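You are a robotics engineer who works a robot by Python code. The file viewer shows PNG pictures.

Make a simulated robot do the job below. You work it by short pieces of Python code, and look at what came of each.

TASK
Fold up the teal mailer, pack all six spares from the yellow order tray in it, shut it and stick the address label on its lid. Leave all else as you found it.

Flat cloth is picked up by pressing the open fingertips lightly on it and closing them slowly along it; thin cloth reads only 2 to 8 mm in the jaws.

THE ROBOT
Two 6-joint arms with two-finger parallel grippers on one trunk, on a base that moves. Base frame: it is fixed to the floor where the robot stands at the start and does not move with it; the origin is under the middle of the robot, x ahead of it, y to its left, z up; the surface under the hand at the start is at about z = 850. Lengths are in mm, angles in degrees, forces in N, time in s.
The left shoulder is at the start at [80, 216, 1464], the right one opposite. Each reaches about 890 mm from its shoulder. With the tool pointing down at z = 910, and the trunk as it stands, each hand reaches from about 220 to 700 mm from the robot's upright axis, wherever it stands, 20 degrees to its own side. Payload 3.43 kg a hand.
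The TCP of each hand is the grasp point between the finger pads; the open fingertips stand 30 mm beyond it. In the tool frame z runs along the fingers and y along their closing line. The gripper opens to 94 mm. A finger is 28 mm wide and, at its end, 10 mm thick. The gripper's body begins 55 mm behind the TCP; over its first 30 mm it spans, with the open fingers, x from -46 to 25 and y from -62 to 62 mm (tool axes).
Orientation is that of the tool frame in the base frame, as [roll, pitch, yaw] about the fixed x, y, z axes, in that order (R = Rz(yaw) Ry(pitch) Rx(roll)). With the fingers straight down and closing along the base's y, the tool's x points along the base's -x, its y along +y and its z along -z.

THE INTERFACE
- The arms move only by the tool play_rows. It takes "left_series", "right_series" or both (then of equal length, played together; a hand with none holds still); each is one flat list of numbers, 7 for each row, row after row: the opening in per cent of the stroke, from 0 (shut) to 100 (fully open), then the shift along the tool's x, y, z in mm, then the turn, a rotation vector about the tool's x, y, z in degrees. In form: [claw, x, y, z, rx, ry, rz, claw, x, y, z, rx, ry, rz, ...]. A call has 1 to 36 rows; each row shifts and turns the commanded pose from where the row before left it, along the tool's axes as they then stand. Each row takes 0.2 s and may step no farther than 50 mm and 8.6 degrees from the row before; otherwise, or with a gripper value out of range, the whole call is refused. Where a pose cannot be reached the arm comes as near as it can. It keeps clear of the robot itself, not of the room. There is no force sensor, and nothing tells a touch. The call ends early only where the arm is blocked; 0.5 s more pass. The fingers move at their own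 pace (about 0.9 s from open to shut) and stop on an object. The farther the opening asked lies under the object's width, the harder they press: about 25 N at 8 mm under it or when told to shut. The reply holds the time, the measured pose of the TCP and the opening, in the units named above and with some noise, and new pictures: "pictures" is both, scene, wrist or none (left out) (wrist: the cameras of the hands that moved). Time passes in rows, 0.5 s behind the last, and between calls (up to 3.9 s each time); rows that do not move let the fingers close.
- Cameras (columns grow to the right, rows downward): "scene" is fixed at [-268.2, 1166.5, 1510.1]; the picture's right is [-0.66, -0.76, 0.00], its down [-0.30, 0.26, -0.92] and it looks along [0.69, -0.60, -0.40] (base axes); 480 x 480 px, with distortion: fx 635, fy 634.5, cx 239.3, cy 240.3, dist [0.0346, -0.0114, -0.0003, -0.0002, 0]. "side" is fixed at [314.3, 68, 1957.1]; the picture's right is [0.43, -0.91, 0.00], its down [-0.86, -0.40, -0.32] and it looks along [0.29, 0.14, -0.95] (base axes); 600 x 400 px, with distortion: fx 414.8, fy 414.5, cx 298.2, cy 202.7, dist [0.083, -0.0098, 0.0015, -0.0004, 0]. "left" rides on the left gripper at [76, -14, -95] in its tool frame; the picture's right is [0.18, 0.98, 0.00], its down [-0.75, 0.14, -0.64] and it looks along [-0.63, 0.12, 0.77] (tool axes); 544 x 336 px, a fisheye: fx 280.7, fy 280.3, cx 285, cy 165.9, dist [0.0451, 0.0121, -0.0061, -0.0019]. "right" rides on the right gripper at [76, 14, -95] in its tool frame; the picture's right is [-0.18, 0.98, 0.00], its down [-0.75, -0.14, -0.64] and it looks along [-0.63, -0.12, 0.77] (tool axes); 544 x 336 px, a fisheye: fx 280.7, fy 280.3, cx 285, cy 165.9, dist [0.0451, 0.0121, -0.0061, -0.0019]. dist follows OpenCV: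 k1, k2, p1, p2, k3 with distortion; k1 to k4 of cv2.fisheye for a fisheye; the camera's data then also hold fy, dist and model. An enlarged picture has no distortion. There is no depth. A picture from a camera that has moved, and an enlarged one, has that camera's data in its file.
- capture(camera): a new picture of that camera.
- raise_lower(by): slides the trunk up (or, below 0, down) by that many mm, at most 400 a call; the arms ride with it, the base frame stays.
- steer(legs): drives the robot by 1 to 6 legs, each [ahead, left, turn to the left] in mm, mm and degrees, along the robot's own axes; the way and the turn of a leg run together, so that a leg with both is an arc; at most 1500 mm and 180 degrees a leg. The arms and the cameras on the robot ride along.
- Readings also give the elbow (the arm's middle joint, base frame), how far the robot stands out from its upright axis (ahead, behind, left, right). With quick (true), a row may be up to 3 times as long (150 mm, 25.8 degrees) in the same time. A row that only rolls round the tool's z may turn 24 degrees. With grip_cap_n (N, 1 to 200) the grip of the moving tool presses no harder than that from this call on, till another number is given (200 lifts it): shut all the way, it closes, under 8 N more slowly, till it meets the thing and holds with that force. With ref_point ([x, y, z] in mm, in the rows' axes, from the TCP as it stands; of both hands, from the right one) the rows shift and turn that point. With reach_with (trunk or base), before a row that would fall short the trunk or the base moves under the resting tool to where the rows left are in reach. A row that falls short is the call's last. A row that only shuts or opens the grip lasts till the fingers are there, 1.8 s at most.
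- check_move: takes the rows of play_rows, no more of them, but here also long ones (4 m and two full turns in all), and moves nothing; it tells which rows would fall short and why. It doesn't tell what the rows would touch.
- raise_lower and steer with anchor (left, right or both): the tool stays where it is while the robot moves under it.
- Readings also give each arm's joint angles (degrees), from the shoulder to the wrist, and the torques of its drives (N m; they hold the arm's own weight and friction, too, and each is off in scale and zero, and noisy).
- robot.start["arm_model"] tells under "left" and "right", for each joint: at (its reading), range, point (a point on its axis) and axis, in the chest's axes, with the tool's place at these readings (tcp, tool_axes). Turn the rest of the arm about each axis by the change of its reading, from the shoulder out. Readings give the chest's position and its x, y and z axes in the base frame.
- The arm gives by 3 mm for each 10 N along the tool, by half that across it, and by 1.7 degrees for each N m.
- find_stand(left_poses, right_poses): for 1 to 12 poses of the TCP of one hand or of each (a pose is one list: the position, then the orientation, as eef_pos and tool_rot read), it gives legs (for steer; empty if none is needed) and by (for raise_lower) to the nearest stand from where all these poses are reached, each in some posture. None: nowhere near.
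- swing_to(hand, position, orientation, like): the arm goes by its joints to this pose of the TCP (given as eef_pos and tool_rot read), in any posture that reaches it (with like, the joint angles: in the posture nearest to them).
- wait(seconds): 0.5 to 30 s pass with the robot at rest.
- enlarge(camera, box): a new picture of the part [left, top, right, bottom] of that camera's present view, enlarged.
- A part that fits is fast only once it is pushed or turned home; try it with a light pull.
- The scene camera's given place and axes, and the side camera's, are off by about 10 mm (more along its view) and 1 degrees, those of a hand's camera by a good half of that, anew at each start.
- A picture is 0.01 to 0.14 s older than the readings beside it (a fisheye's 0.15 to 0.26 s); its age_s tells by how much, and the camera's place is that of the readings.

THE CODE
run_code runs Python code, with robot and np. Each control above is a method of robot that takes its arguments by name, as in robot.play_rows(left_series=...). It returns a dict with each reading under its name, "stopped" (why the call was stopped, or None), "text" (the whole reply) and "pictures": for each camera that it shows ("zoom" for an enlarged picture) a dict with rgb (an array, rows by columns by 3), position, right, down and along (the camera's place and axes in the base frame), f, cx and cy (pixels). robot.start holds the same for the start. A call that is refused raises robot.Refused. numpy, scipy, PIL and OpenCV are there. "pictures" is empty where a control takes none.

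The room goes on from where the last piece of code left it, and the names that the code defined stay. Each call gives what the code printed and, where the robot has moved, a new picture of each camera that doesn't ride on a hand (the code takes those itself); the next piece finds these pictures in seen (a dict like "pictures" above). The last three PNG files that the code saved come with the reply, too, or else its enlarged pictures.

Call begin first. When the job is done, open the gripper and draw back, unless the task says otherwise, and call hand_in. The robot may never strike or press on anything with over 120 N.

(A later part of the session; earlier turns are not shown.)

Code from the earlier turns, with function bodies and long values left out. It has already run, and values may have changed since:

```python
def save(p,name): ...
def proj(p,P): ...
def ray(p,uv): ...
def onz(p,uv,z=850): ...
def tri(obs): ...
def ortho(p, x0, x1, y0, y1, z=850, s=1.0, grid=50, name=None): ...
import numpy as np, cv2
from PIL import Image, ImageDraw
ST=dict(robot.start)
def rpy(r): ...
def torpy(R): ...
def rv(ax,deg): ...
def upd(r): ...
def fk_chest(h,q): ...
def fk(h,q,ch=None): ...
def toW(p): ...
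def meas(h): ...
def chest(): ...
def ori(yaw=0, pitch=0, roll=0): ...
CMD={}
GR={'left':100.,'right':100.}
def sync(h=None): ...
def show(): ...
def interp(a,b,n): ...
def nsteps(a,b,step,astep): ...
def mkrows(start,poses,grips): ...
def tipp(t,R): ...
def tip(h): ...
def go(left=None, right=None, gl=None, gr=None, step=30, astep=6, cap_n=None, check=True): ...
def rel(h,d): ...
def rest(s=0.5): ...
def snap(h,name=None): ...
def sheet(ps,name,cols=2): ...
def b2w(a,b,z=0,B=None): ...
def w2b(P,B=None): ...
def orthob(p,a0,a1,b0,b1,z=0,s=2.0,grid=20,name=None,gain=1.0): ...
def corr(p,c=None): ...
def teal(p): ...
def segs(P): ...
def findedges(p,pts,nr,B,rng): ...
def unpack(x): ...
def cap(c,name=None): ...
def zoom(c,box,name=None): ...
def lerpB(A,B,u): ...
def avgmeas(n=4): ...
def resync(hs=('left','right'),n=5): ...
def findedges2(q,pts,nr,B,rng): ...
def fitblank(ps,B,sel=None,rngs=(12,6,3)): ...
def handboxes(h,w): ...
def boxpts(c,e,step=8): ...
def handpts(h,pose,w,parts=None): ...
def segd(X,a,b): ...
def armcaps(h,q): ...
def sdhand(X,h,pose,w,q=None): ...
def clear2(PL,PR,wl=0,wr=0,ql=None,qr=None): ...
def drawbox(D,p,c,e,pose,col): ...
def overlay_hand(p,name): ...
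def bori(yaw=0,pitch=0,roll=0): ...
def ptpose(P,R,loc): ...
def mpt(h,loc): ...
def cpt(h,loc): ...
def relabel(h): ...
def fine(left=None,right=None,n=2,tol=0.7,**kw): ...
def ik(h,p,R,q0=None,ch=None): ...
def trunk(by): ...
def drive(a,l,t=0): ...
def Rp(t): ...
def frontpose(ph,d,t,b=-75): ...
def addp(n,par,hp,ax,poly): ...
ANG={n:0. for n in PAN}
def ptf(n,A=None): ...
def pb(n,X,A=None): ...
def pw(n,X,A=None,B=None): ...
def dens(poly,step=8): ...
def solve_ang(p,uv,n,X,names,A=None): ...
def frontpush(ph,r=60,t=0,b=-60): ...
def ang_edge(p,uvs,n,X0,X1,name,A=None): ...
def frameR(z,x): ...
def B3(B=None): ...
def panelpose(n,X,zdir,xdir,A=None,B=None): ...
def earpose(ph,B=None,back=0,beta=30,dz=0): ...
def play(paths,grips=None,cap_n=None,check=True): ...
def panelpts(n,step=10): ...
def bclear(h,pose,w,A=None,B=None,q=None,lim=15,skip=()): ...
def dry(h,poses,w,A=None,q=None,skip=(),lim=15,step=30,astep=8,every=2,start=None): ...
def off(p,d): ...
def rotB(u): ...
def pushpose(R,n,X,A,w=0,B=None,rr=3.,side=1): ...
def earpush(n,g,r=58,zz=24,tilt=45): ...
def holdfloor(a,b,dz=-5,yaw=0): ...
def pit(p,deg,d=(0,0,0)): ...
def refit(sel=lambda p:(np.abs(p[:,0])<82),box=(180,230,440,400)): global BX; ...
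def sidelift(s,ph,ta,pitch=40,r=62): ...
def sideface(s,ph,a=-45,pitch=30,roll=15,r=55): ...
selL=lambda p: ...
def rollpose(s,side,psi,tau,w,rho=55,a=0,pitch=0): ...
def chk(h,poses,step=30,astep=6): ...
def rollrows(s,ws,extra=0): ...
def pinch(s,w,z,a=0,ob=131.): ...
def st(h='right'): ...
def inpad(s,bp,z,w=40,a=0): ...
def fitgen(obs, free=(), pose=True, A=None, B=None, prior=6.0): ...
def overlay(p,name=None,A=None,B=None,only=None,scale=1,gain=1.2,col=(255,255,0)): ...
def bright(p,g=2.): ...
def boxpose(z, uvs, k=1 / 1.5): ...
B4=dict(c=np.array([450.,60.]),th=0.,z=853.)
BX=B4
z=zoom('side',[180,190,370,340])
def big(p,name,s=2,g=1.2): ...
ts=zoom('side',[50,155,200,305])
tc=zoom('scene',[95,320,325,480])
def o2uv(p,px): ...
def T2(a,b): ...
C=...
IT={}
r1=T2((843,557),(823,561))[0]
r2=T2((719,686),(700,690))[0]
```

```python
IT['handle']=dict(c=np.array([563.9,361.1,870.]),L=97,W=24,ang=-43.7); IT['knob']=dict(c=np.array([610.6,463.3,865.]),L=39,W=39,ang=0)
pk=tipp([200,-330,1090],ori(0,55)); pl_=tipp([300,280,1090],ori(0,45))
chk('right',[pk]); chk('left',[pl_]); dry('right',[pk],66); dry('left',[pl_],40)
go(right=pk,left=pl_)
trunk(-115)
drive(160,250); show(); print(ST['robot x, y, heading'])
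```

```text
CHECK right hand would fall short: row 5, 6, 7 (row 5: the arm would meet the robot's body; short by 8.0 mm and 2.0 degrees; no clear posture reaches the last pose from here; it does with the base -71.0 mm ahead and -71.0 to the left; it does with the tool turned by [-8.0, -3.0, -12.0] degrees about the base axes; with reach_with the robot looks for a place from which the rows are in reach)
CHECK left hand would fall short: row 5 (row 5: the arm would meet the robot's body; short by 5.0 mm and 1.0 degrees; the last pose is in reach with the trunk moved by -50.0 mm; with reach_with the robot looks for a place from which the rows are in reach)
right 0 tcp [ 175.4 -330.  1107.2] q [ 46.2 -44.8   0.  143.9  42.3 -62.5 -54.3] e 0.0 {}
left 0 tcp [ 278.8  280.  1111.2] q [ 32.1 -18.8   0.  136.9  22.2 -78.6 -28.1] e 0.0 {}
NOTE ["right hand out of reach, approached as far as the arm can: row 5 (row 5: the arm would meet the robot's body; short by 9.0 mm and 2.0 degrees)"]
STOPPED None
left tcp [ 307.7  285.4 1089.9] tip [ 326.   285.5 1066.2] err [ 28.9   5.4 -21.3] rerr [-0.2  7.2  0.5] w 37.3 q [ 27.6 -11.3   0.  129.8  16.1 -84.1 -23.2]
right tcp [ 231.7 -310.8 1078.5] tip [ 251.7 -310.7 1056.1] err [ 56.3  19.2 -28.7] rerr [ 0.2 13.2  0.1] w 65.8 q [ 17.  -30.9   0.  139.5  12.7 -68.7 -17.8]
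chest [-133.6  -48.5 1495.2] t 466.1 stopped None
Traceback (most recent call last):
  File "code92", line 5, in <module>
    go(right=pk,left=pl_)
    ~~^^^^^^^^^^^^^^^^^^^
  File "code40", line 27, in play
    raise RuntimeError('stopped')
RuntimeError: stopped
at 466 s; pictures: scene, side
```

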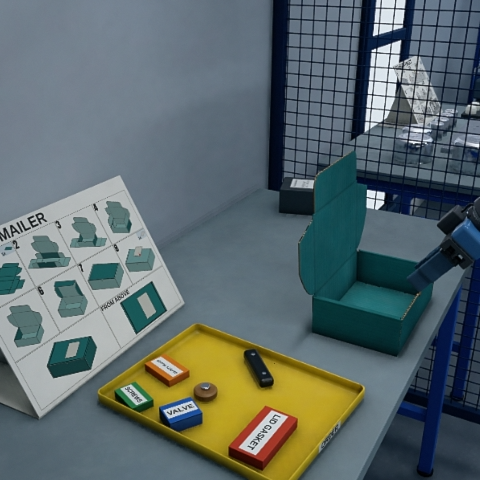

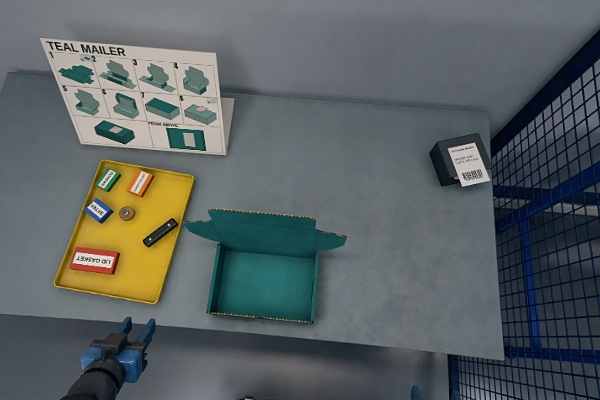

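```python
def chk(h,poses,step=30,astep=6,quiet=True):
    cur=CMD[h]; ps=[]
    for t in poses: ps+=interp(cur,t,nsteps(cur,t,step,astep)); cur=t
    if len(ps)>36: ps=[ps[int(round(i))] for i in np.linspace(0,len(ps)-1,36)]
    r=robot.check_move(**{h+'_series':mkrows(CMD[h],ps,[GR[h]]*len(ps))}); ok='every row is in reach' in r['text']
    if not ok or not quiet: print('CHECK',r['text'][:500])
    return ok
def sgo(h,poses,g=None,lim=4,skip=(),A=None,**kw):
    poses=poses if isinstance(poses,list) else [poses]
    if not chk(h,poses): raise RuntimeError('check failed')
    w=max(ST[h+'_grip_width'],(g or 0)*.94); cur=CMD[h]; q=None
    for j,t in enumerate(poses):
        for i,p in enumerate(interp(cur,t,nsteps(cur,t,25,8))):
            q,e=ik(h,*p,q); c={k:v for k,v in bclear(h,p,w,A,None,q,lim,skip).items() if k not in skip}
            if c: raise RuntimeError(f'clearance {c} seg {j} step {i}')
        cur=t
    return go(**{h:poses,('gl' if h=='left' else 'gr'):g},**kw)
trunk(-115)
drive(0,250); show()
sgo('right',tipp([215,-240,975],ori(-35,40)))
drive(160,0); show(); print(ST['robot x, y, heading'])
```

```text
trunk None [-132.3  -49.3 1382.2]
drive None [-129.7  201.6 1380.6] -0.7315850320772868
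left tcp [311.8 536.4 974.2] tip [330.2 536.4 950.5] err [0. 0. 0.] rerr [0. 0. 0.] w 37.3 q [ 27.6 -11.4   0.  129.9  16.1 -84.1 -23.2]
right tcp [236.3 -63.3 964. ] tip [256.3 -63.3 941.6] err [0. 0. 0.] rerr [0. 0. 0.] w 65.8 q [ 16.9 -30.9   0.  139.5  12.6 -68.7 -17.7]
chest [-129.7  201.6 1380.6] t 471.1 stopped None
CHECK right hand would fall short: row 1, 2, 3, 4, 5, 6 (row 1: the arm would meet the robot's body; short by 29.0 mm and 6.0 degrees; no clear posture reaches the last pose from here; it does with the base 0.0 mm ahead and 100.0 to the left; it does with the tool turned by [-5.0, 12.0, -7.0] degrees about the base axes; with reach_with the robot looks for a place from which the rows are in reach)
Traceback (most recent call last):
  File "code93", line 21, in <module>
    sgo('right',tipp([215,-240,975],ori(-35,40)))
    ~~~^^^^^^^^^^^^^^^^^^^^^^^^^^^^^^^^^^^^^^^^^^
  File "code93", line 11, in sgo
    if not chk(h,poses): raise RuntimeError('check failed')
                         ^^^^^^^^^^^^^^^^^^^^^^^^^^^^^^^^^^
RuntimeError: check failed
at 471 s; pictures: scene, side
```

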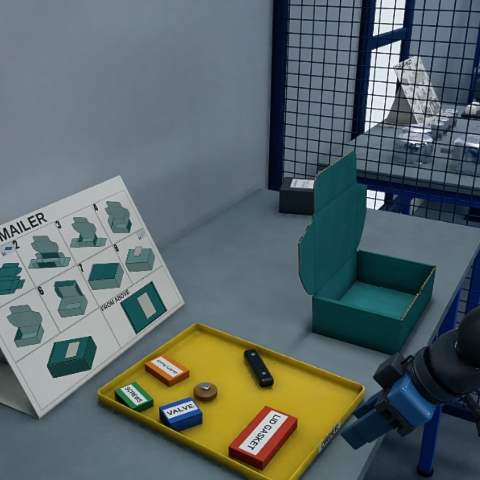

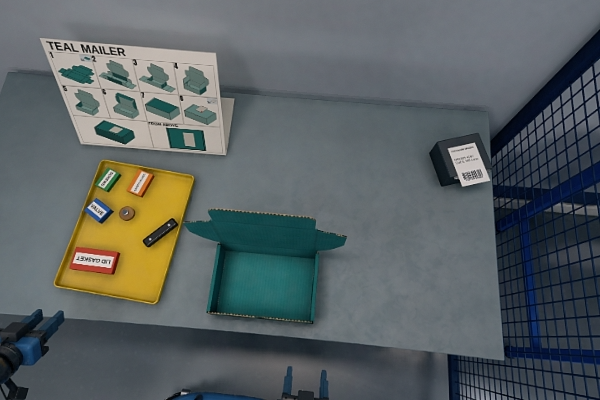

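```python
sgo('right',[tipp([320,-130,975],ori(-10,30)),tipp([270,-300,990],ori(-35,28))])
sgo('left',tipp([350,500,990],ori(0,30)))
drive(160,0); show(); print(ST['robot x, y, heading'])
def vpose(x,y,z,yaw,tilt=0,h='left'):
    sh=chest()[0][:2]+np.array([80,216 if h=='left' else -216]); d=np.array([x,y])-sh; d/=np.linalg.norm(d)
    return tipp([x,y,z],rv([d[1],-d[0],0],tilt)@ori(yaw))
PL={'gasket':(-33,-43,90),'plugs':(37,-75,0),'screws':(37,-17,0),'valve':(37,41,0),'knob':(-30,38,0),'handle':(-12,85,0)}
for n,it in IT.items():
    a,b,yw=PL[n]; X=b2w(a,b)
    print(n,[ (ik('left',*vpose(*it['c'][:2],z_,it['ang'],t))[0][[1,3,5,6]],round(ik('left',*vpose(*it['c'][:2],z_,it['ang'],t))[1],1)) for z_,t in((855,0),(905,5),(965,18))])
    print('   ',[ (ik('left',*vpose(*X[:2],z_,yw,t))[0][[1,3,5,6]],round(ik('left',*vpose(*X[:2],z_,yw,t))[1],1),bclear('left',vpose(*X[:2],z_,yw,t),it['W']+6,lim=12,skip=('base',))) for z_,t in((855,0),(905,0),(950,10))])
```

```text
drive None [  27.6  198.5 1380.2] -0.7242853643952553
left tcp [ 493.6  497.6 1016.4] tip [508.6 497.7 990.4] err [0. 0. 0.] rerr [0. 0. 0.] w 37.3 q [  17.    -1.7    0.   131.9    8.2 -101.1  -12.8]
right tcp [ 416.4 -293.8 1017.7] tip [ 428.  -301.9  991.2] err [0. 0. 0.] rerr [0. 0. 0.] w 65.8 q [  42.9    2.8    0.   127.4    4.2 -102.4   -6.7]
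chest [  27.6  198.5 1380.2] t 478.5 stopped None
[-42.2, 194.7, 19.5]
screws [(array([ 48.5,  34. , -82.5, -34.9]), 0.0), (array([ 41. ,  57. , -93. , -34.9]), 0.0), (array([ 32.8,  80.7, -95.5, -34.9]), 0.0)]
    [(array([ 29.1,  69. , -98.1,  44.5]), 0.0, {'lid': 7.2, 'table': 5.0}), (array([  30. ,   76.5, -106.5,   44.5]), 0.0, {'lid': 11.1}), (array([  25.3,   92. , -107.3,   44.5]), 0.0, {})]
plugs [(array([ 43.6,  43.4, -87. , -20. ]), 0.0), (array([ 38. ,  62.4, -95.5, -20. ]), 0.0), (array([ 30.5,  84.6, -97.1, -20. ]), 0.0)]
    [(array([ 37.9,  53.8, -91.7,  48.6]), 0.0, {'lid': 7.2, 'beR': 8.5, 'sideR': 8.5, 'stripR': 4.0, 'innerR': 4.0, 'table': 5.0}), (array([  37.8,   62.9, -100.8,   48.6]), 0.0, {'lid': 11.1, 'beR': 11.1, 'sideR': 11.9, 'stripR': 5.9, 'innerR': 5.9}), (array([  31.8,   81. , -102.9,   48.6]), 0.0, {})]
valve [(array([ 26.6,  73. , -99.7,  44.1]), 0.0), (array([  24.4,   85.5, -104.9,   44.1]), 0.0), (array([  19.2,  103.1, -104.3,   44.1]), 0.0)]
    [(array([  22.2,   80. , -102.2,   39.6]), 0.0, {'lid': 7.2, 'table': 5.0}), (array([  23.6,   86.9, -110.5,   39.6]), 0.0, {'lid': 11.1}), (array([  19.6,  101. , -110.6,   39.6]), 0.0, {})]
gasket [(array([   4.6,  104.3, -108.9,   71.5]), 0.0), (array([   3.7,  114.5, -113.3,   71.5]), 0.0), (array([  -0.3,  129.2, -110.9,   71.5]), 0.0)]
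    [(array([  24.2,   76.9, -101.1,  142.2]), 0.0, {'front': 4.7, 'table': 5.0}), (array([  25.5,   83.9, -109.4,  142.2]), 0.0, {'front': 8.9}), (array([  21.3,   98.4, -109.7,  142.2]), 0.0, {})]
handle [(array([  16.8,   88. , -104.9,  -37.2]), 0.0), (array([  15.4,   99.1, -109.5,  -37.2]), 0.0), (array([  11. ,  115. , -108. ,  -37.2]), 0.0)]
    [(array([  11.6,   95.3, -106.9,   39.3]), 0.0, {'feL': 9.0, 'beL': 9.0, 'sideL': 8.5, 'stripL': 4.0, 'innerL': 4.0, 'table': 5.0}), (array([  13.4,  102. , -115. ,   39.3]), 1.6, {'sideL': 12.0, 'stripL': 5.9, 'innerL': 5.9}), (array([  10.3,  114.5, -114.8,   39.3]), 0.0, {})]
knob [(array([  24.5,   76.3, -100.9,   -5.7]), 0.0), (array([  22.5,   88.5, -106. ,   -5.7]), 0.0), (array([  17.5,  105.6, -105.1,   -5.7]), 0.0)]
    [(array([  14.5,   91.4, -105.9,   45.5]), 0.0, {'table': 5.0}), (array([  16.3,   98. , -114.3,   45.5]), 0.0, {}), (array([  12.9,  110.9, -113.8,   45.5]), 0.0, {})]
at 478 s; pictures: scene, side
```

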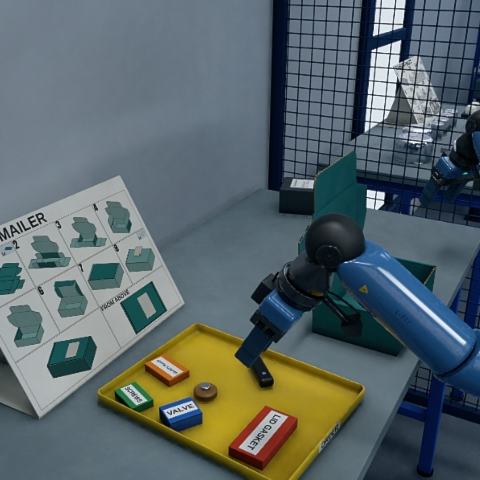

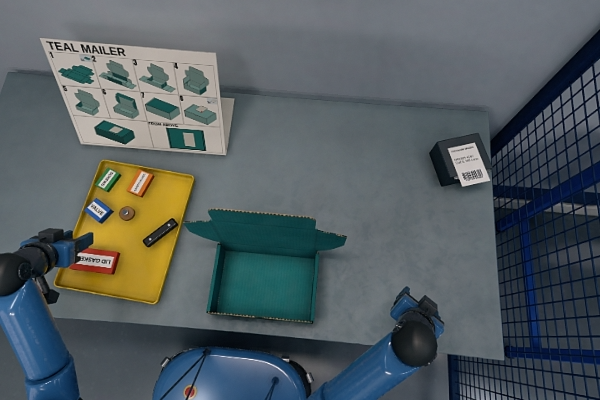

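```python
trunk(18)
def itemoverlay(p,names,name=None,scale=1.6):
    I=Image.fromarray(bright(p,1.2)); I=I.resize((int(I.size[0]*scale),int(I.size[1]*scale)),Image.BICUBIC); D=ImageDraw.Draw(I)
    for n in names:
        it=IT[n]; t=np.radians(it['ang']); u=np.array([np.cos(t),np.sin(t),0]); v=np.array([-np.sin(t),np.cos(t),0])
        X=dens(np.array([it['c']+i*u*it['L']/2+j*v*it['W']/2 for i,j in((1,1),(1,-1),(-1,-1),(-1,1))]))
        if ((X-p['position'])@p['along']).min()>5: D.line([tuple(x) for x in (proj(p,X)+.5)*scale-.5],fill=(255,0,255))
    if name: I.save(name)
    return I
def hover(n,extra=16,z=895,dz_tilt=3):
    it=IT[n]; g=(it['W']+extra)/.94
    sgo('left',[vpose(*it['c'][:2],950,it['ang'],16),vpose(*it['c'][:2],z,it['ang'],dz_tilt)],g); st('left')
    itemoverlay(cap('left'),list(IT),'a.png')
hover('gasket')
```

```text
trunk None [  28.1  199.1 1397.9]
left err [-1.5 -2.3 -0.8] tip [ 23.1 451.5  41.2] w 73.2 [ 0.4 10.   0.6  9.3  0.   0.2  0. ]
at 484 s; pictures: scene, side, a.png
```

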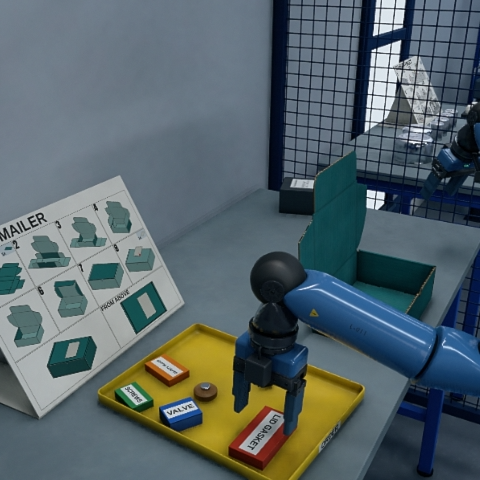

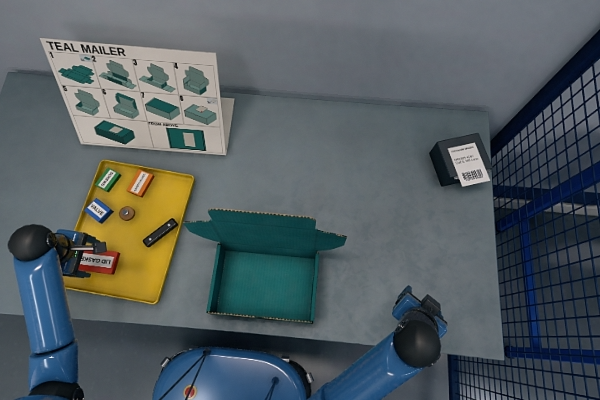

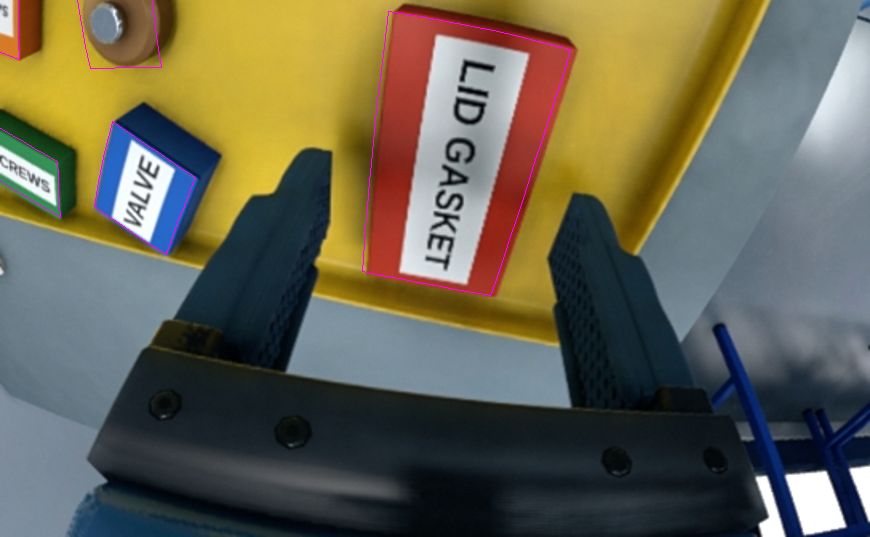

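```python
def grab(n,z=856.5,force=14,d=(0,0)):
    it=IT[n]; x,y=it['c'][:2]+np.array(d)
    go(left=vpose(x,y,z+12,it['ang']),step=12)
    e=meas('left')[0]-CMD['left'][0]
    go(left=vpose(x-e[0]*.7,y-e[1]*.7,z-e[2]*.7,it['ang']),step=6)
    go(gl=0,cap_n=force); rest(.5); it['zg']=meas('left')[0][2]-30; it['wg']=ST['left_grip_width']
    it['off']=meas('left')[1].T@(np.r_[it['c'][:2],0]-np.r_[meas('left')[0][:2],0])
    print('grip',n,it['wg'],'z',round(it['zg'],1),'off',it['off'])
    if it['wg']<it['W']-6: raise RuntimeError('missed')
    go(left=[vpose(x,y,880,it['ang']),vpose(x,y,905,it['ang'],4)],step=12); print('lifted',ST['left_grip_width'])
def place(n,via=(450,330)):
    it=IT[n]; a,b,yw=PL[n]; X=b2w(a,b); yw=yw+BX['th']; x,y=it['c'][:2]
    X=X-ori(yw)@np.array([it['off'][0],0,0])
    Xf=b2w(min(a,5),b)
    sgo('left',[vpose(x,y,960,it['ang'],14),vpose(via[0],via[1],970,(it['ang']+yw)/2,22),vpose(Xf[0],Xf[1],965,yw,14),vpose(X[0],X[1],935,yw,5),vpose(X[0],X[1],895,yw)],step=25,astep=5,lim=2.5)
    e=meas('left')[0]-CMD['left'][0]
    go(left=vpose(X[0]-e[0]*.7,X[1]-e[1]*.7,it['zg']+9,yw),step=12)
    e=meas('left')[0]-CMD['left'][0]
    go(left=vpose(X[0]-e[0]*.7,X[1]-e[1]*.7,it['zg']-e[2]+0.2,yw),step=4); st('left')
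    go(gl=(it['wg']+8)/.94,cap_n=200)
    p=CMD['left']; go(left=[off(p,[0,0,35]),vpose(X[0],X[1],935,yw,5),vpose(Xf[0],Xf[1],965,yw,14)],step=15)
    go(left=vpose(via[0],via[1],970,yw/2,22))
grab('gasket'); place('gasket')
z=zoom('side',[180,190,370,340]); overlay(z,'a.png',scale=1.5,gain=1.4,only=['front','sideL','sideR'])
```

```text
grip gasket 57.0 z 856.3 off [-0.2  0.4  0. ]
lifted 57.0
left err [-0.1 -3.9  1.2] tip [-33.2 -44.7   1.9] w 57.0 [ 0.3 17.5  0.4  8.4  0.1  0.6  0. ]
at 503 s; pictures: scene, side, a.png
```

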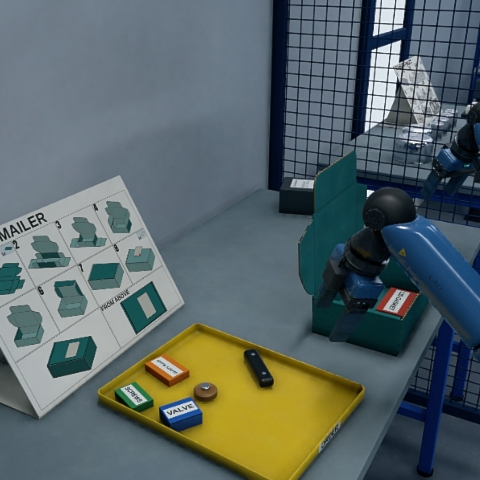

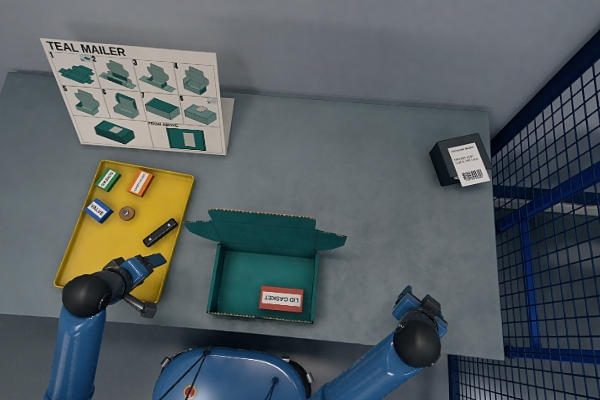

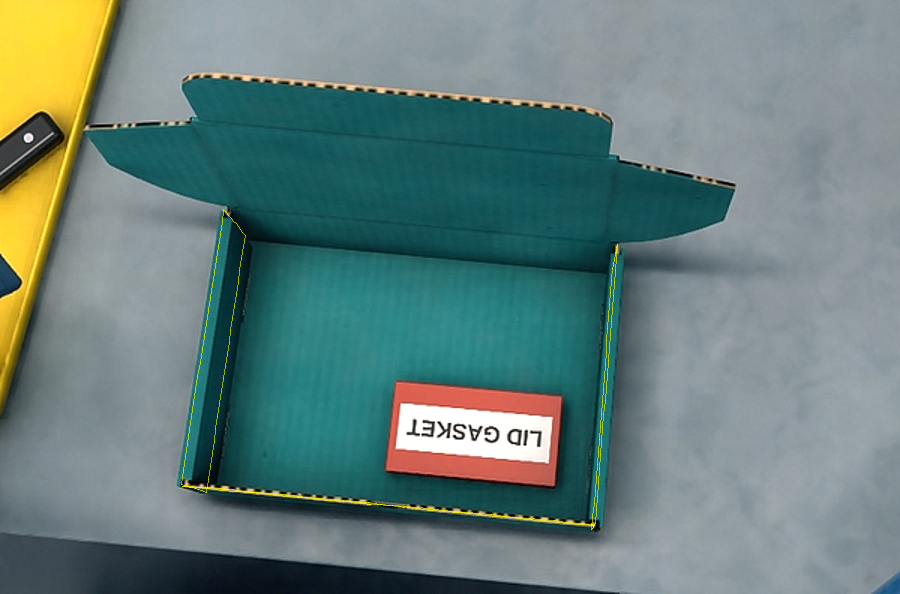

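```python
hover('plugs'); grab('plugs',z=856); PL['plugs']=(38,-73,0); place('plugs')
z=zoom('side',[180,190,370,340]); overlay(z,'b.png',scale=1.5,gain=1.4,only=['front','sideL','sideR'])
```

```text
left err [-0.2 -0.6  2.3] tip [250.8 383.9  44.3] w 59.6 [-0.2 22.6  0.3  9.6  0.1 -0.   0.1]
grip plugs 43.8 z 856.2 off [-0.5  1.6  0. ]
lifted 43.8
left err [-0.5 -2.8  1.2] tip [ 38.  -74.    2.9] w 43.8 [ 0.3 22.4  0.6  9.6 -0.1  0.1  0.1]
at 527 s; pictures: scene, side, a.png, b.png
```

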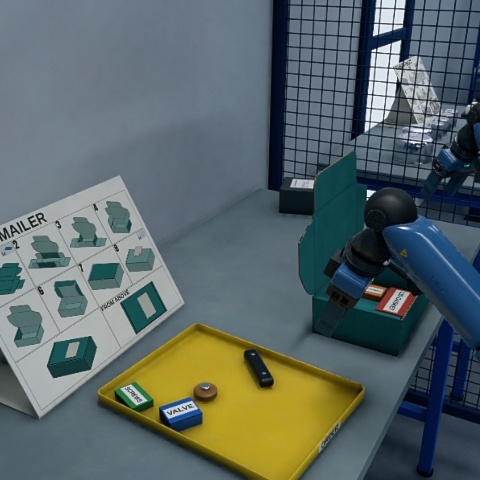

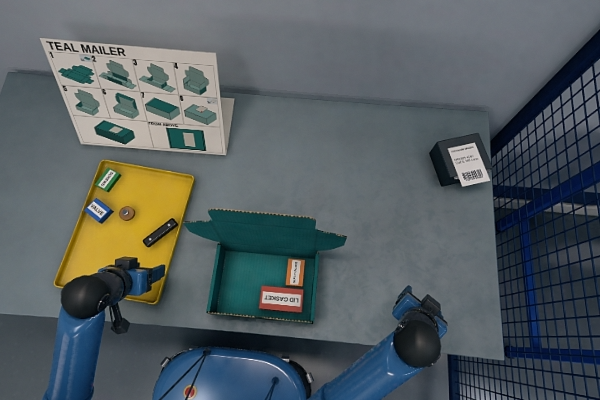

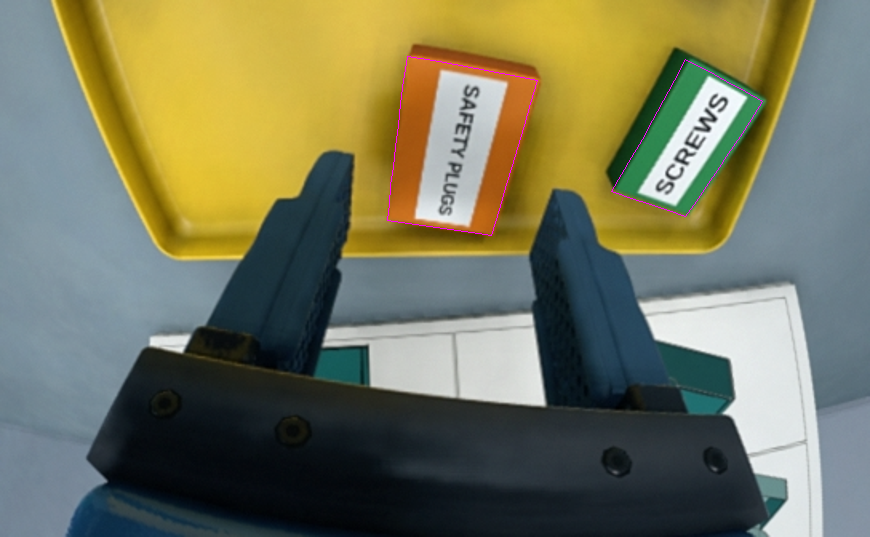

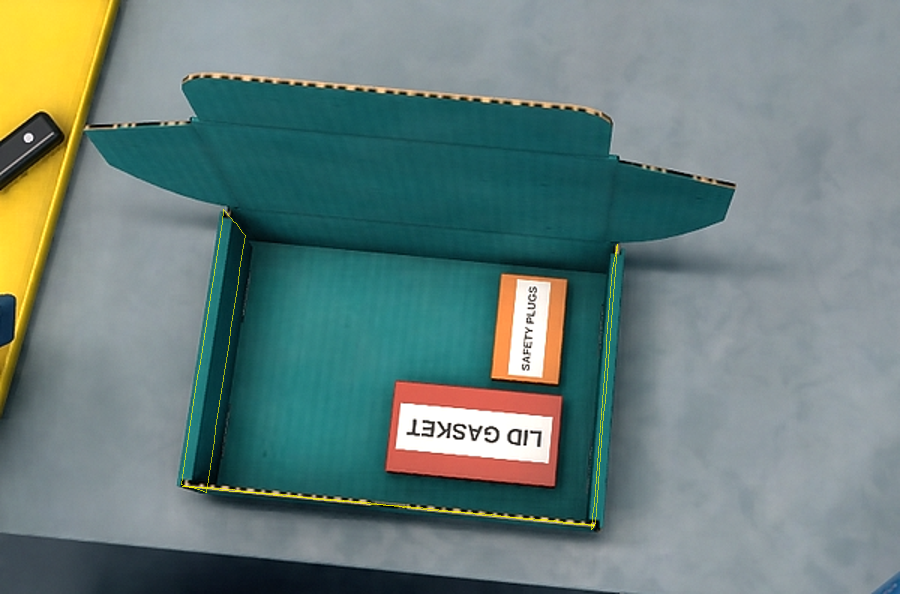

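```python
PL['valve']=(38,-12,0); PL['screws']=(38,46,0)
hover('valve',extra=11); grab('valve',z=861.5); place('valve')
it=IT['screws']; x,y=it['c'][:2]
sgo('left',[vpose(x,y,950,it['ang'],16),vpose(x,y,880,it['ang'],0)],0)
e=meas('left')[0]-CMD['left'][0]; print(e)
go(left=vpose(x,y,867-e[2]-1.5,it['ang']),step=4); st('left')
go(left=vpose(x-8,y-45,867-e[2]-1.5,it['ang']),step=6); st('left')
go(left=vpose(x-8,y-45,900,it['ang'],3),step=12); go(gl=60)
p=cap('left'); itemoverlay(p,['screws'],'b.png')
ts=zoom('side',[50,155,200,305]); ortho(ts,560,770,400,620,z=867,s=3,grid=20,name='c.png')
```

```text
left err [-2.3 -2.8  1. ] tip [157.5 474.3  43. ] w 55.5 [ 0.2 17.9  0.4  9.4 -0.1 -0.1  0. ]
grip valve 44.6 z 863.0 off [-0.2  1.7 -0. ]
lifted 44.6
left err [-0.1 -2.   1.7] tip [ 38.5 -11.4   9.5] w 44.6 [-0.2 20.6  0.6 10.  -0.1 -0.1  0.1]
[-0.4 -1.7  1.7]
left err [-1.4 -1.9  4.7] tip [252.3 473.2  15.5] w 0.0 [-0.1 20.9  0.5  6.4 -0.   0.5  0.1]
left err [-1.5 -2.1  5.5] tip [244.2 428.2  16.3] w 0.0 [-1.3 17.8  0.5  5.5  0.6 -0.2  0.1]
at 558 s; pictures: scene, side, a.png, b.png, c.png
```

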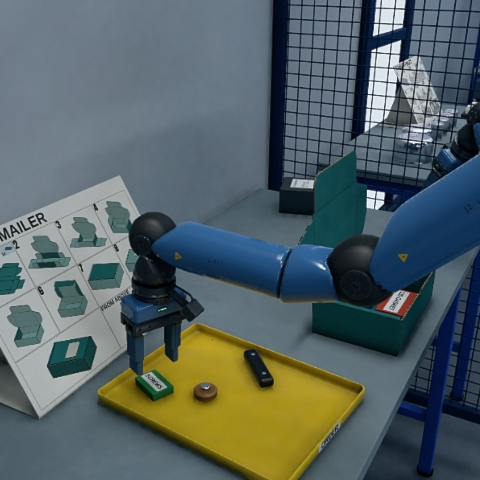

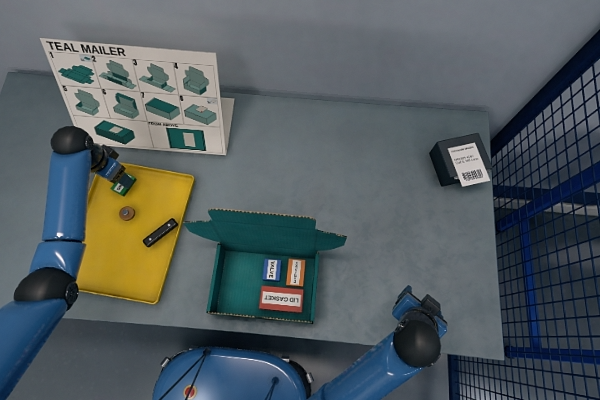

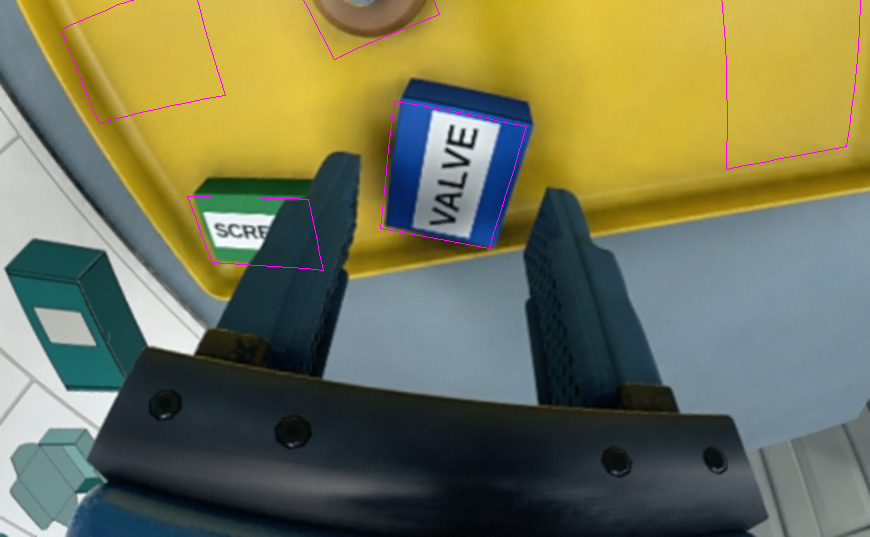

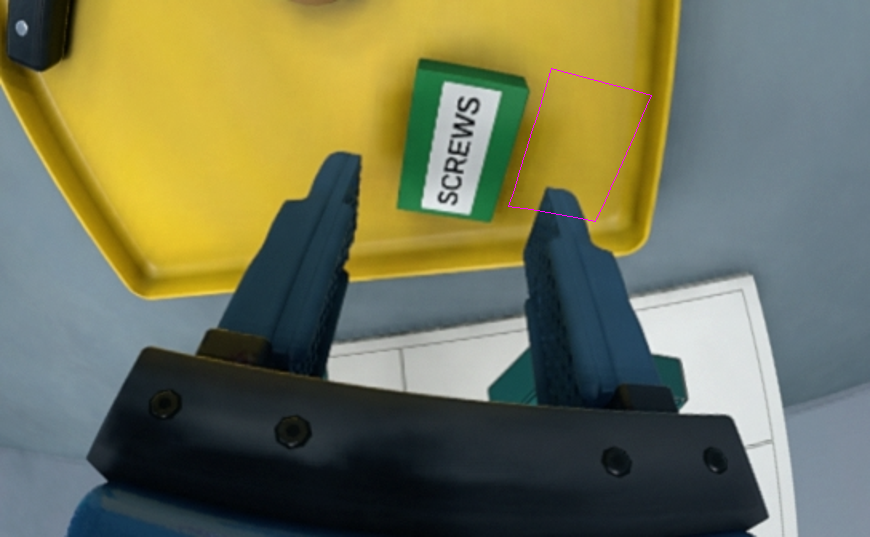

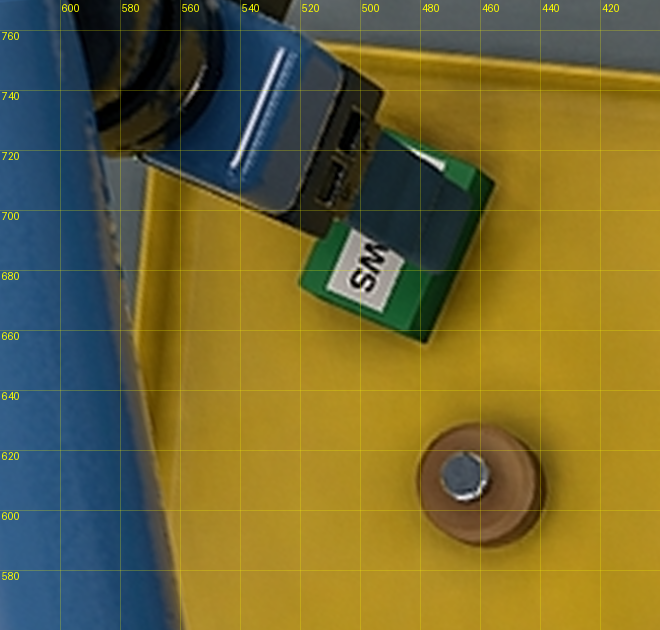

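```python
X=np.array([onz(p,((u+.5)/1.6-.5,(v+.5)/1.6-.5),867) for u,v in((418,70),(528,91),(491,222),(397,208))]); print(X)
d=(X[2]+X[3]-X[0]-X[1])/2; IT['screws']['c']=X.mean(0); IT['screws']['ang']=np.degrees(np.arctan2(d[1],d[0])); print(IT['screws'])
grab('screws',z=856); place('screws')
z=zoom('side',[180,190,370,340]); overlay(z,'b.png',scale=1.5,gain=1.4,only=['front','sideL','sideR'])
hover('knob')
```

```text
[[659.4 484.3 867. ]
 [675.1 519.8 867. ]
 [729.5 496.9 867. ]
 [713.7 460.4 867. ]]
{'c': array([694.4, 490.3, 867. ]), 'L': np.float64(59.41450717067109), 'W': np.float64(39.30199973764708), 'ang': np.float64(-23.326620475620636)}
grip screws 39.1 z 858.3 off [-0.3  2.4  0. ]
lifted 39.1
left err [-0.2 -2.6  2.3] tip [37.2 45.3  7.5] w 39.1 [-0.2 16.8  0.5  9.6 -0.1  0.1  0.1]
left err [-0.7 -1.8 -0.2] tip [159.9 401.3  41.8] w 55.0 [ 0.2 16.8  0.3  9.3 -0.  -0.1  0.1]
at 579 s; pictures: scene, side, b.png, a.png
```

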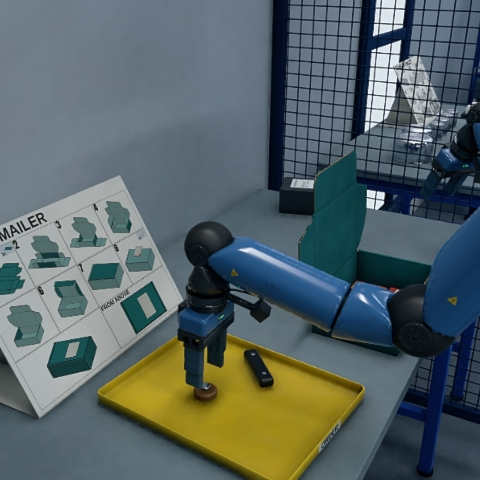

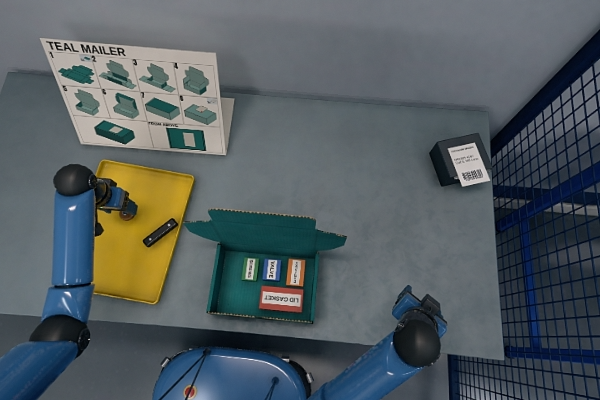

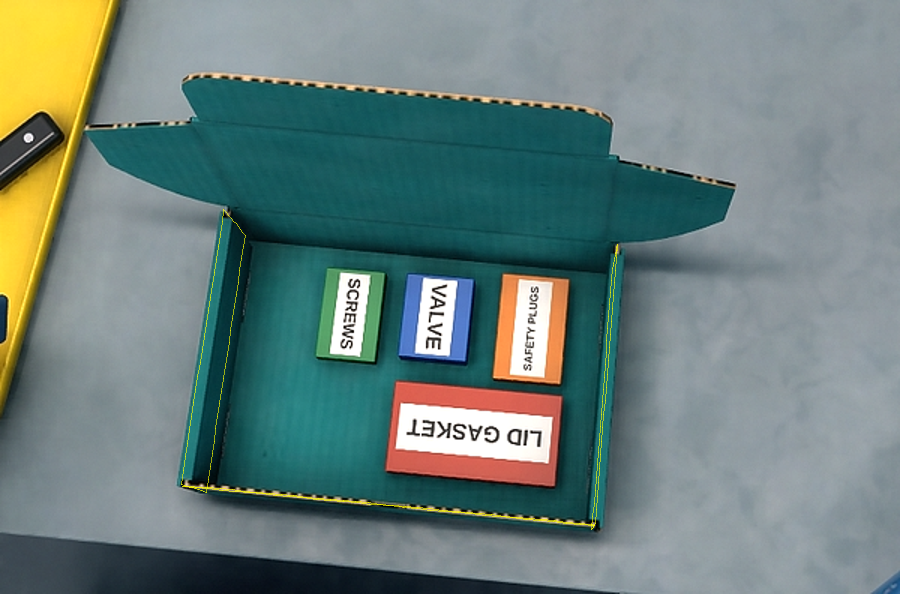

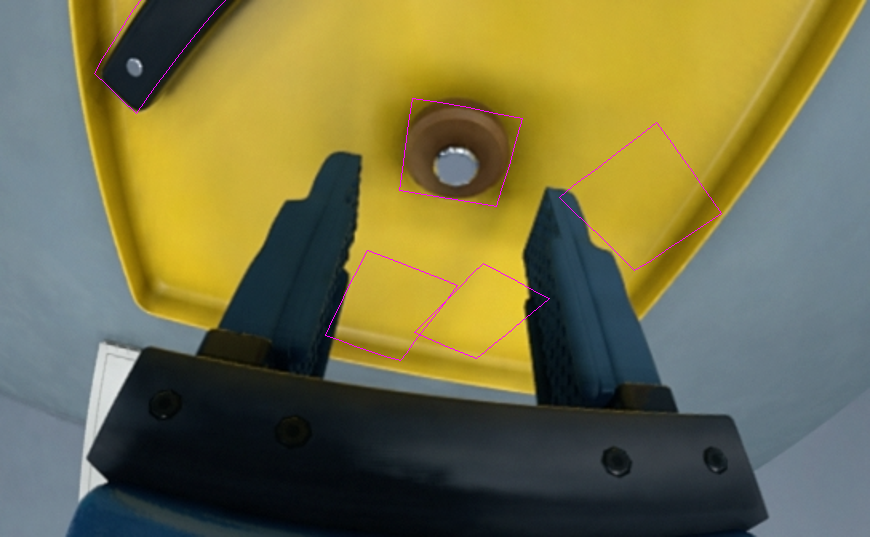

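```python
PL['knob']=(-33,35,90); PL['handle']=(-14,86,0); IT['knob']['c'][1]-=0.7; IT['knob']['c'][0]-=0.7
grab('knob',z=855); place('knob')
hover('handle',extra=18)
```

```text
grip knob 39.0 z 854.3 off [-2.1  3.2 -0. ]
lifted 39.0
left err [ 0.3 -1.1  1.4] tip [-33.3  33.2  -0.1] w 39.0 [-0.6 14.6  0.8  9.6 -0.  -0.1  0.1]
left err [-0.8 -4.2  1.4] tip [113.1 296.8  43.4] w 41.8 [-0.3 14.9  0.3  8.8 -0.1 -0.1 -0. ]
at 602 s; pictures: scene, side, a.png
```

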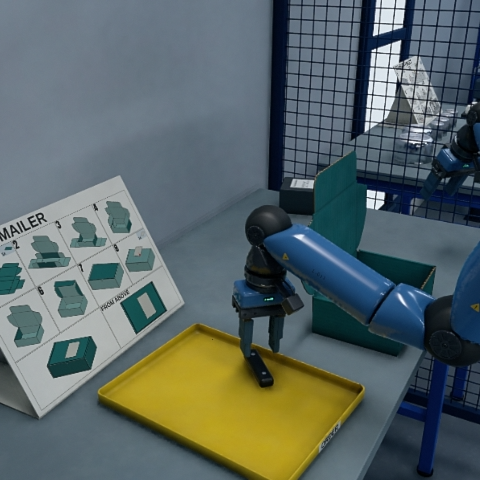

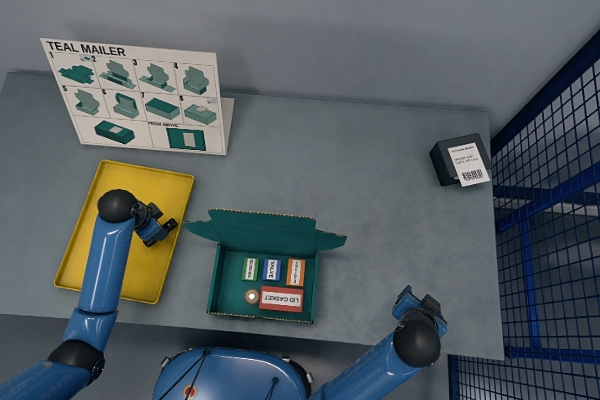

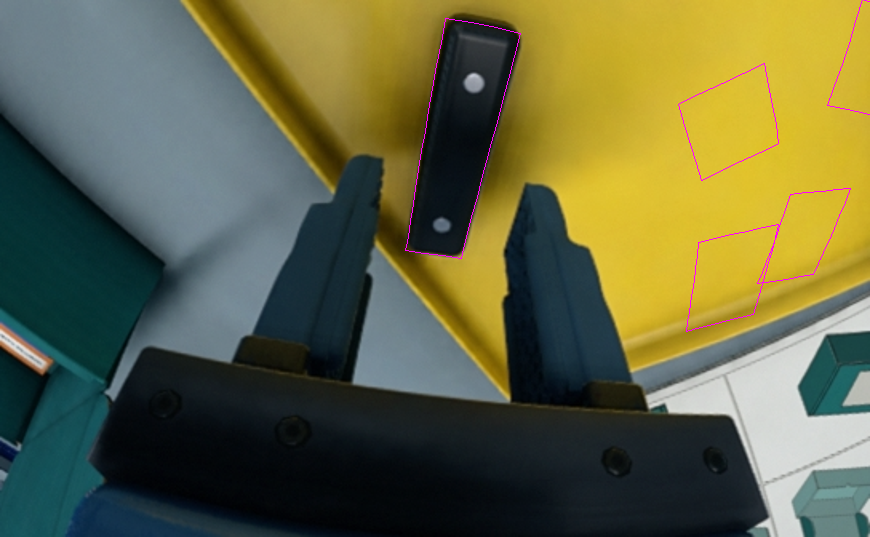

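```python
CMD['left']=off(CMD['left'],[-0.6,-2.3,1.2])
grab('handle',z=857.5); place('handle')
z=zoom('side',[180,190,370,340]); overlay(z,'b.png',scale=1.5,gain=1.4,only=['front','sideL','sideR'])
orthob(z,-110,110,-150,150,z=15,s=3,name='a.png',gain=1.4)
```

```text
grip handle 25.1 z 858.0 off [-0.3  0.1  0. ]
lifted 25.1
left err [ 0.5 -1.   0.2] tip [-13.3  85.6   4.8] w 25.1 [ 0.1 13.4  0.1  9.3  0.   0.   0.1]
at 618 s; pictures: scene, side, b.png, a.png
```

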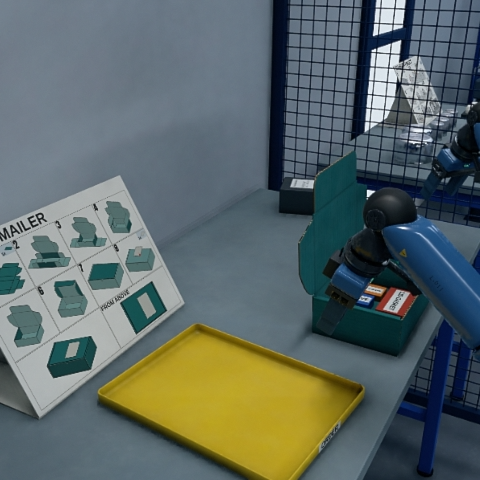

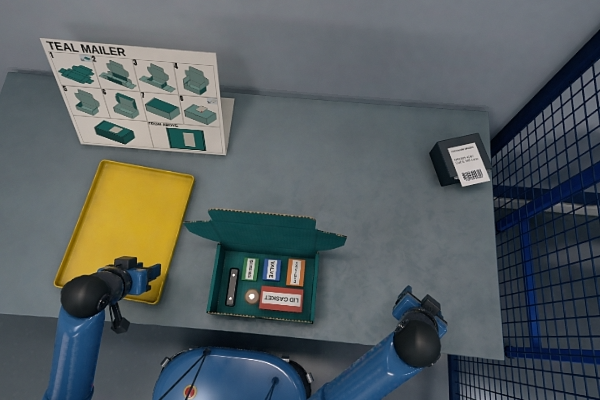

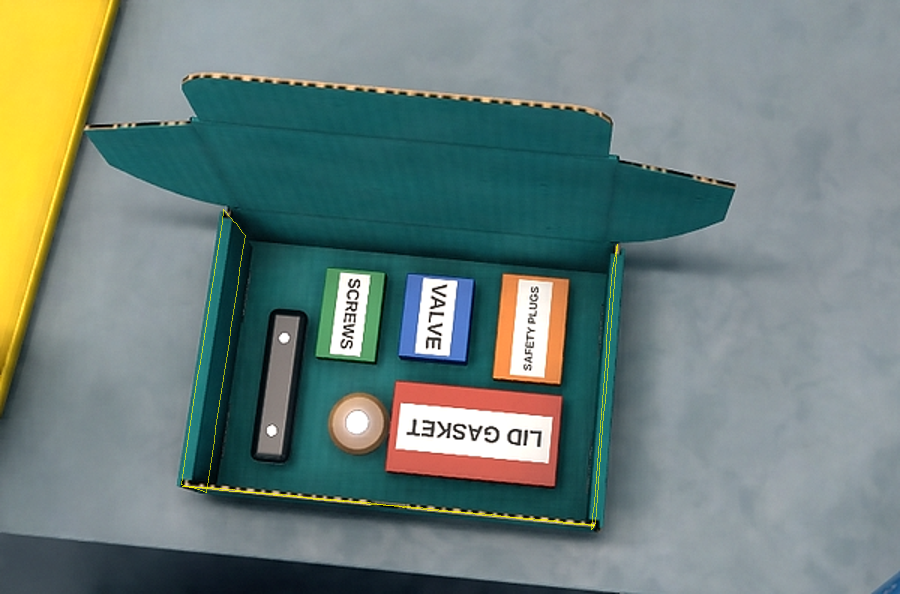

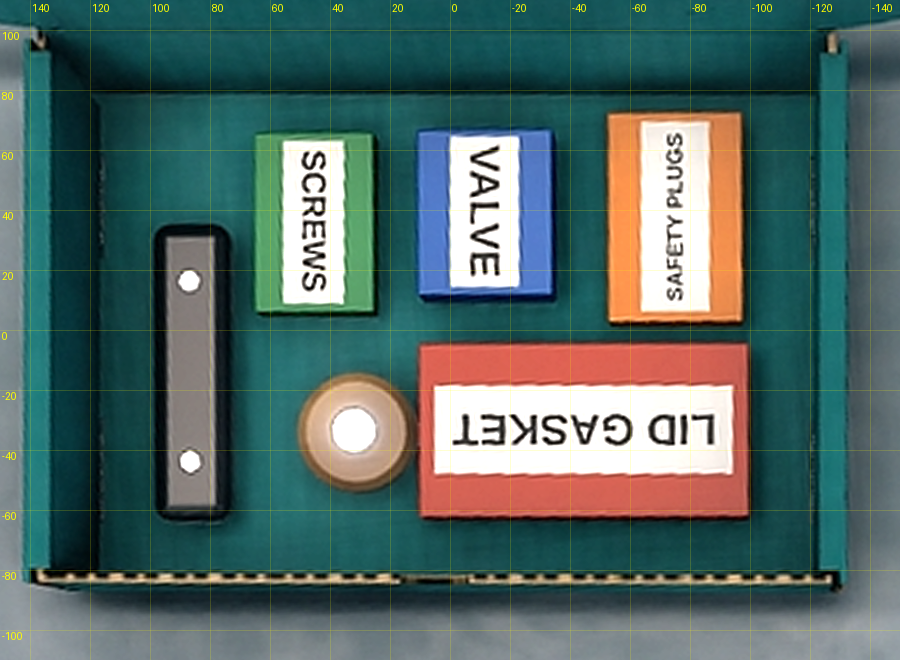

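```python
sgo('left',tipp([470,470,990],ori(0,28)))
drive(-70,-135); trunk(30); show()
z=zoom('side',[180,190,370,340]); overlay(z,'b.png',scale=1.5,gain=1.4)
def tuckgrip(s,back=0,A=None,dl=20,r=42,ov=32):
    sg=1 if s=='L' else -1; z=np.array([-np.sin(np.radians(dl)),-sg*np.cos(np.radians(dl)),0])
    X=np.array([326+r,sg*(112-ov),-1.5])-(30+back)*z
    return panelpose('tuck',X,z,[-1,0,0],A)
def wingpush(s,g,r=48,ca=262,tilt=60,A=None):
    sg=1 if s=='L' else -1
    return pushpose(bori(0,0,-sg*tilt),'wing'+s,(ca,sg*(118+r)),dict(A or ANG,**{'wing'+s:g}))
for s,o,h,ho in(('L','R','left','right'),('R','L','right','left')):
    HG=tuckgrip(o); qg,e=ik(ho,*HG); print(ho,'grip',qg,round(e,1),bclear(ho,HG,7,None,None,qg,25))
    q=None
    for g in(-25,0,45,90,120,146):
        pose=wingpush(s,g); q,e=ik(h,*pose,q); A=dict(ANG,**{'wing'+s:max(g,0)})
        print(s,g,q,round(e,1),bclear(h,pose,0,A,None,q,20),(clear2(pose,HG,0,7,q,qg) if s=='L' else clear2(HG,pose,7,0,qg,q))[0])
q=qg
for be,ph in((0,0),(15,25),(30,50),(45,70),(60,90)):
    A=dict(ANG,lid=be,tuck=ph,wingL=100,wingR=100); pose=tuckgrip('L',A=A); q,e=ik('left',*pose,q); print(be,ph,q,round(e,1),bclear('left',pose,7,A,None,q,20))
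```

```text
drive None [ -44.7   65.8 1396.5] -0.7242853643952553
trunk None [ -44.6   65.6 1426.3]
left tcp [ 380.7  337.6 1046.3] tip [ 394.8  337.5 1019.8] err [-0.7  1.4 -0.3] rerr [0. 0. 0.] w 33.3 q [  13.9   -9.     0.   136.7    6.4 -100.2  -10. ]
right tcp [ 344.6 -428.  1063.3] tip [ 356.2 -436.1 1036.8] err [ 0.7 -0.8 -1.5] rerr [-0.2  0.2 -0.1] w 65.8 q [  42.8    3.     0.   127.6    4.2 -102.8   -6.6]
chest [ -44.6   65.6 1426.3] t 623.1 stopped None
right grip [   8.9   32.6    0.    77.4   74.4 -106.8  -69.5] 0.0 {'tuck': 2.0}
L -25 [  14.9   35.9    0.    59.5   60.4 -105.    -2.4] 0.0 {'wingL': 16.1} 247.9
L 0 [  16.5   32.5    0.    64.4   60.7 -107.1   -1.9] 0.0 {'wingL': -2.3} 259.8
L 45 [  16.6   25.7    0.    75.5   61.9 -109.2    2.1] 0.0 {'wingL': 0.0} 252.3
L 90 [  13.7   19.8    0.    84.9   62.8 -108.4    6.7] 0.0 {'wingL': -1.1} 223.4
L 120 [  10.9   17.9    0.    87.7   62.7 -106.4    8.8] 0.0 {'wingL': -0.7} 202.5
L 146 [   8.6   19.5    0.    85.1   62.1 -103.9    9.1] 0.0 {'wingL': -1.3} 185.5
left grip [   9.5   31.4    0.    79.4   74.4 -106.2  -68.4] 0.0 {'tuck': 2.0}
R -25 [  14.2   37.6    0.    56.6   60.  -105.    -3.9] 0.0 {'wingR': 16.1} 247.9
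R 0 [  15.8   34.1    0.    61.6   60.3 -107.2   -3.3] 0.0 {'wingR': -2.3} 259.8
R 45 [  16.    27.1    0.    73.2   61.7 -109.5    0.9] 0.0 {'wingR': -1.6} 252.3
R 90 [  13.2   21.     0.    83.1   62.7 -108.9    5.7] 0.0 {'wingR': -1.1} 223.4
R 120 [  10.5   19.     0.    86.    62.7 -107.     7.8] 0.0 {'wingR': -1.3} 202.5
R 146 [   8.1   20.6    0.    83.5   62.1 -104.6    8.1] 0.0 {'wingR': -0.1} 185.5
0 0 [   9.5   31.     0.    80.2   74.4 -106.2  -68.6] 0.0 {'tuck': 2.0}
15 25 [  12.2   11.1    0.   105.9   75.3  -96.7 -101.5] 0.0 {'tuck': 2.0}
30 50 [  15.3   -5.2    0.   109.8   84.2  -86.5 -151.9] 0.0 {'tuck': 2.0}
45 70 [  16.2  -10.5    0.   111.4   84.7  -86.6 -172. ] 79.9 {'tuck': 2.0, 'wingL': 16.0}
60 90 [ 16.   -2.5   0.   72.4 -75.6  99.  -72.8] 0.0 {'tuck': 2.0, 'feL': 19.3, 'wingL': 1.8, 'sideL': 15.2, 'stripL': 15.2, 'innerL': 17.2}
at 623 s; pictures: scene, side, b.png
```

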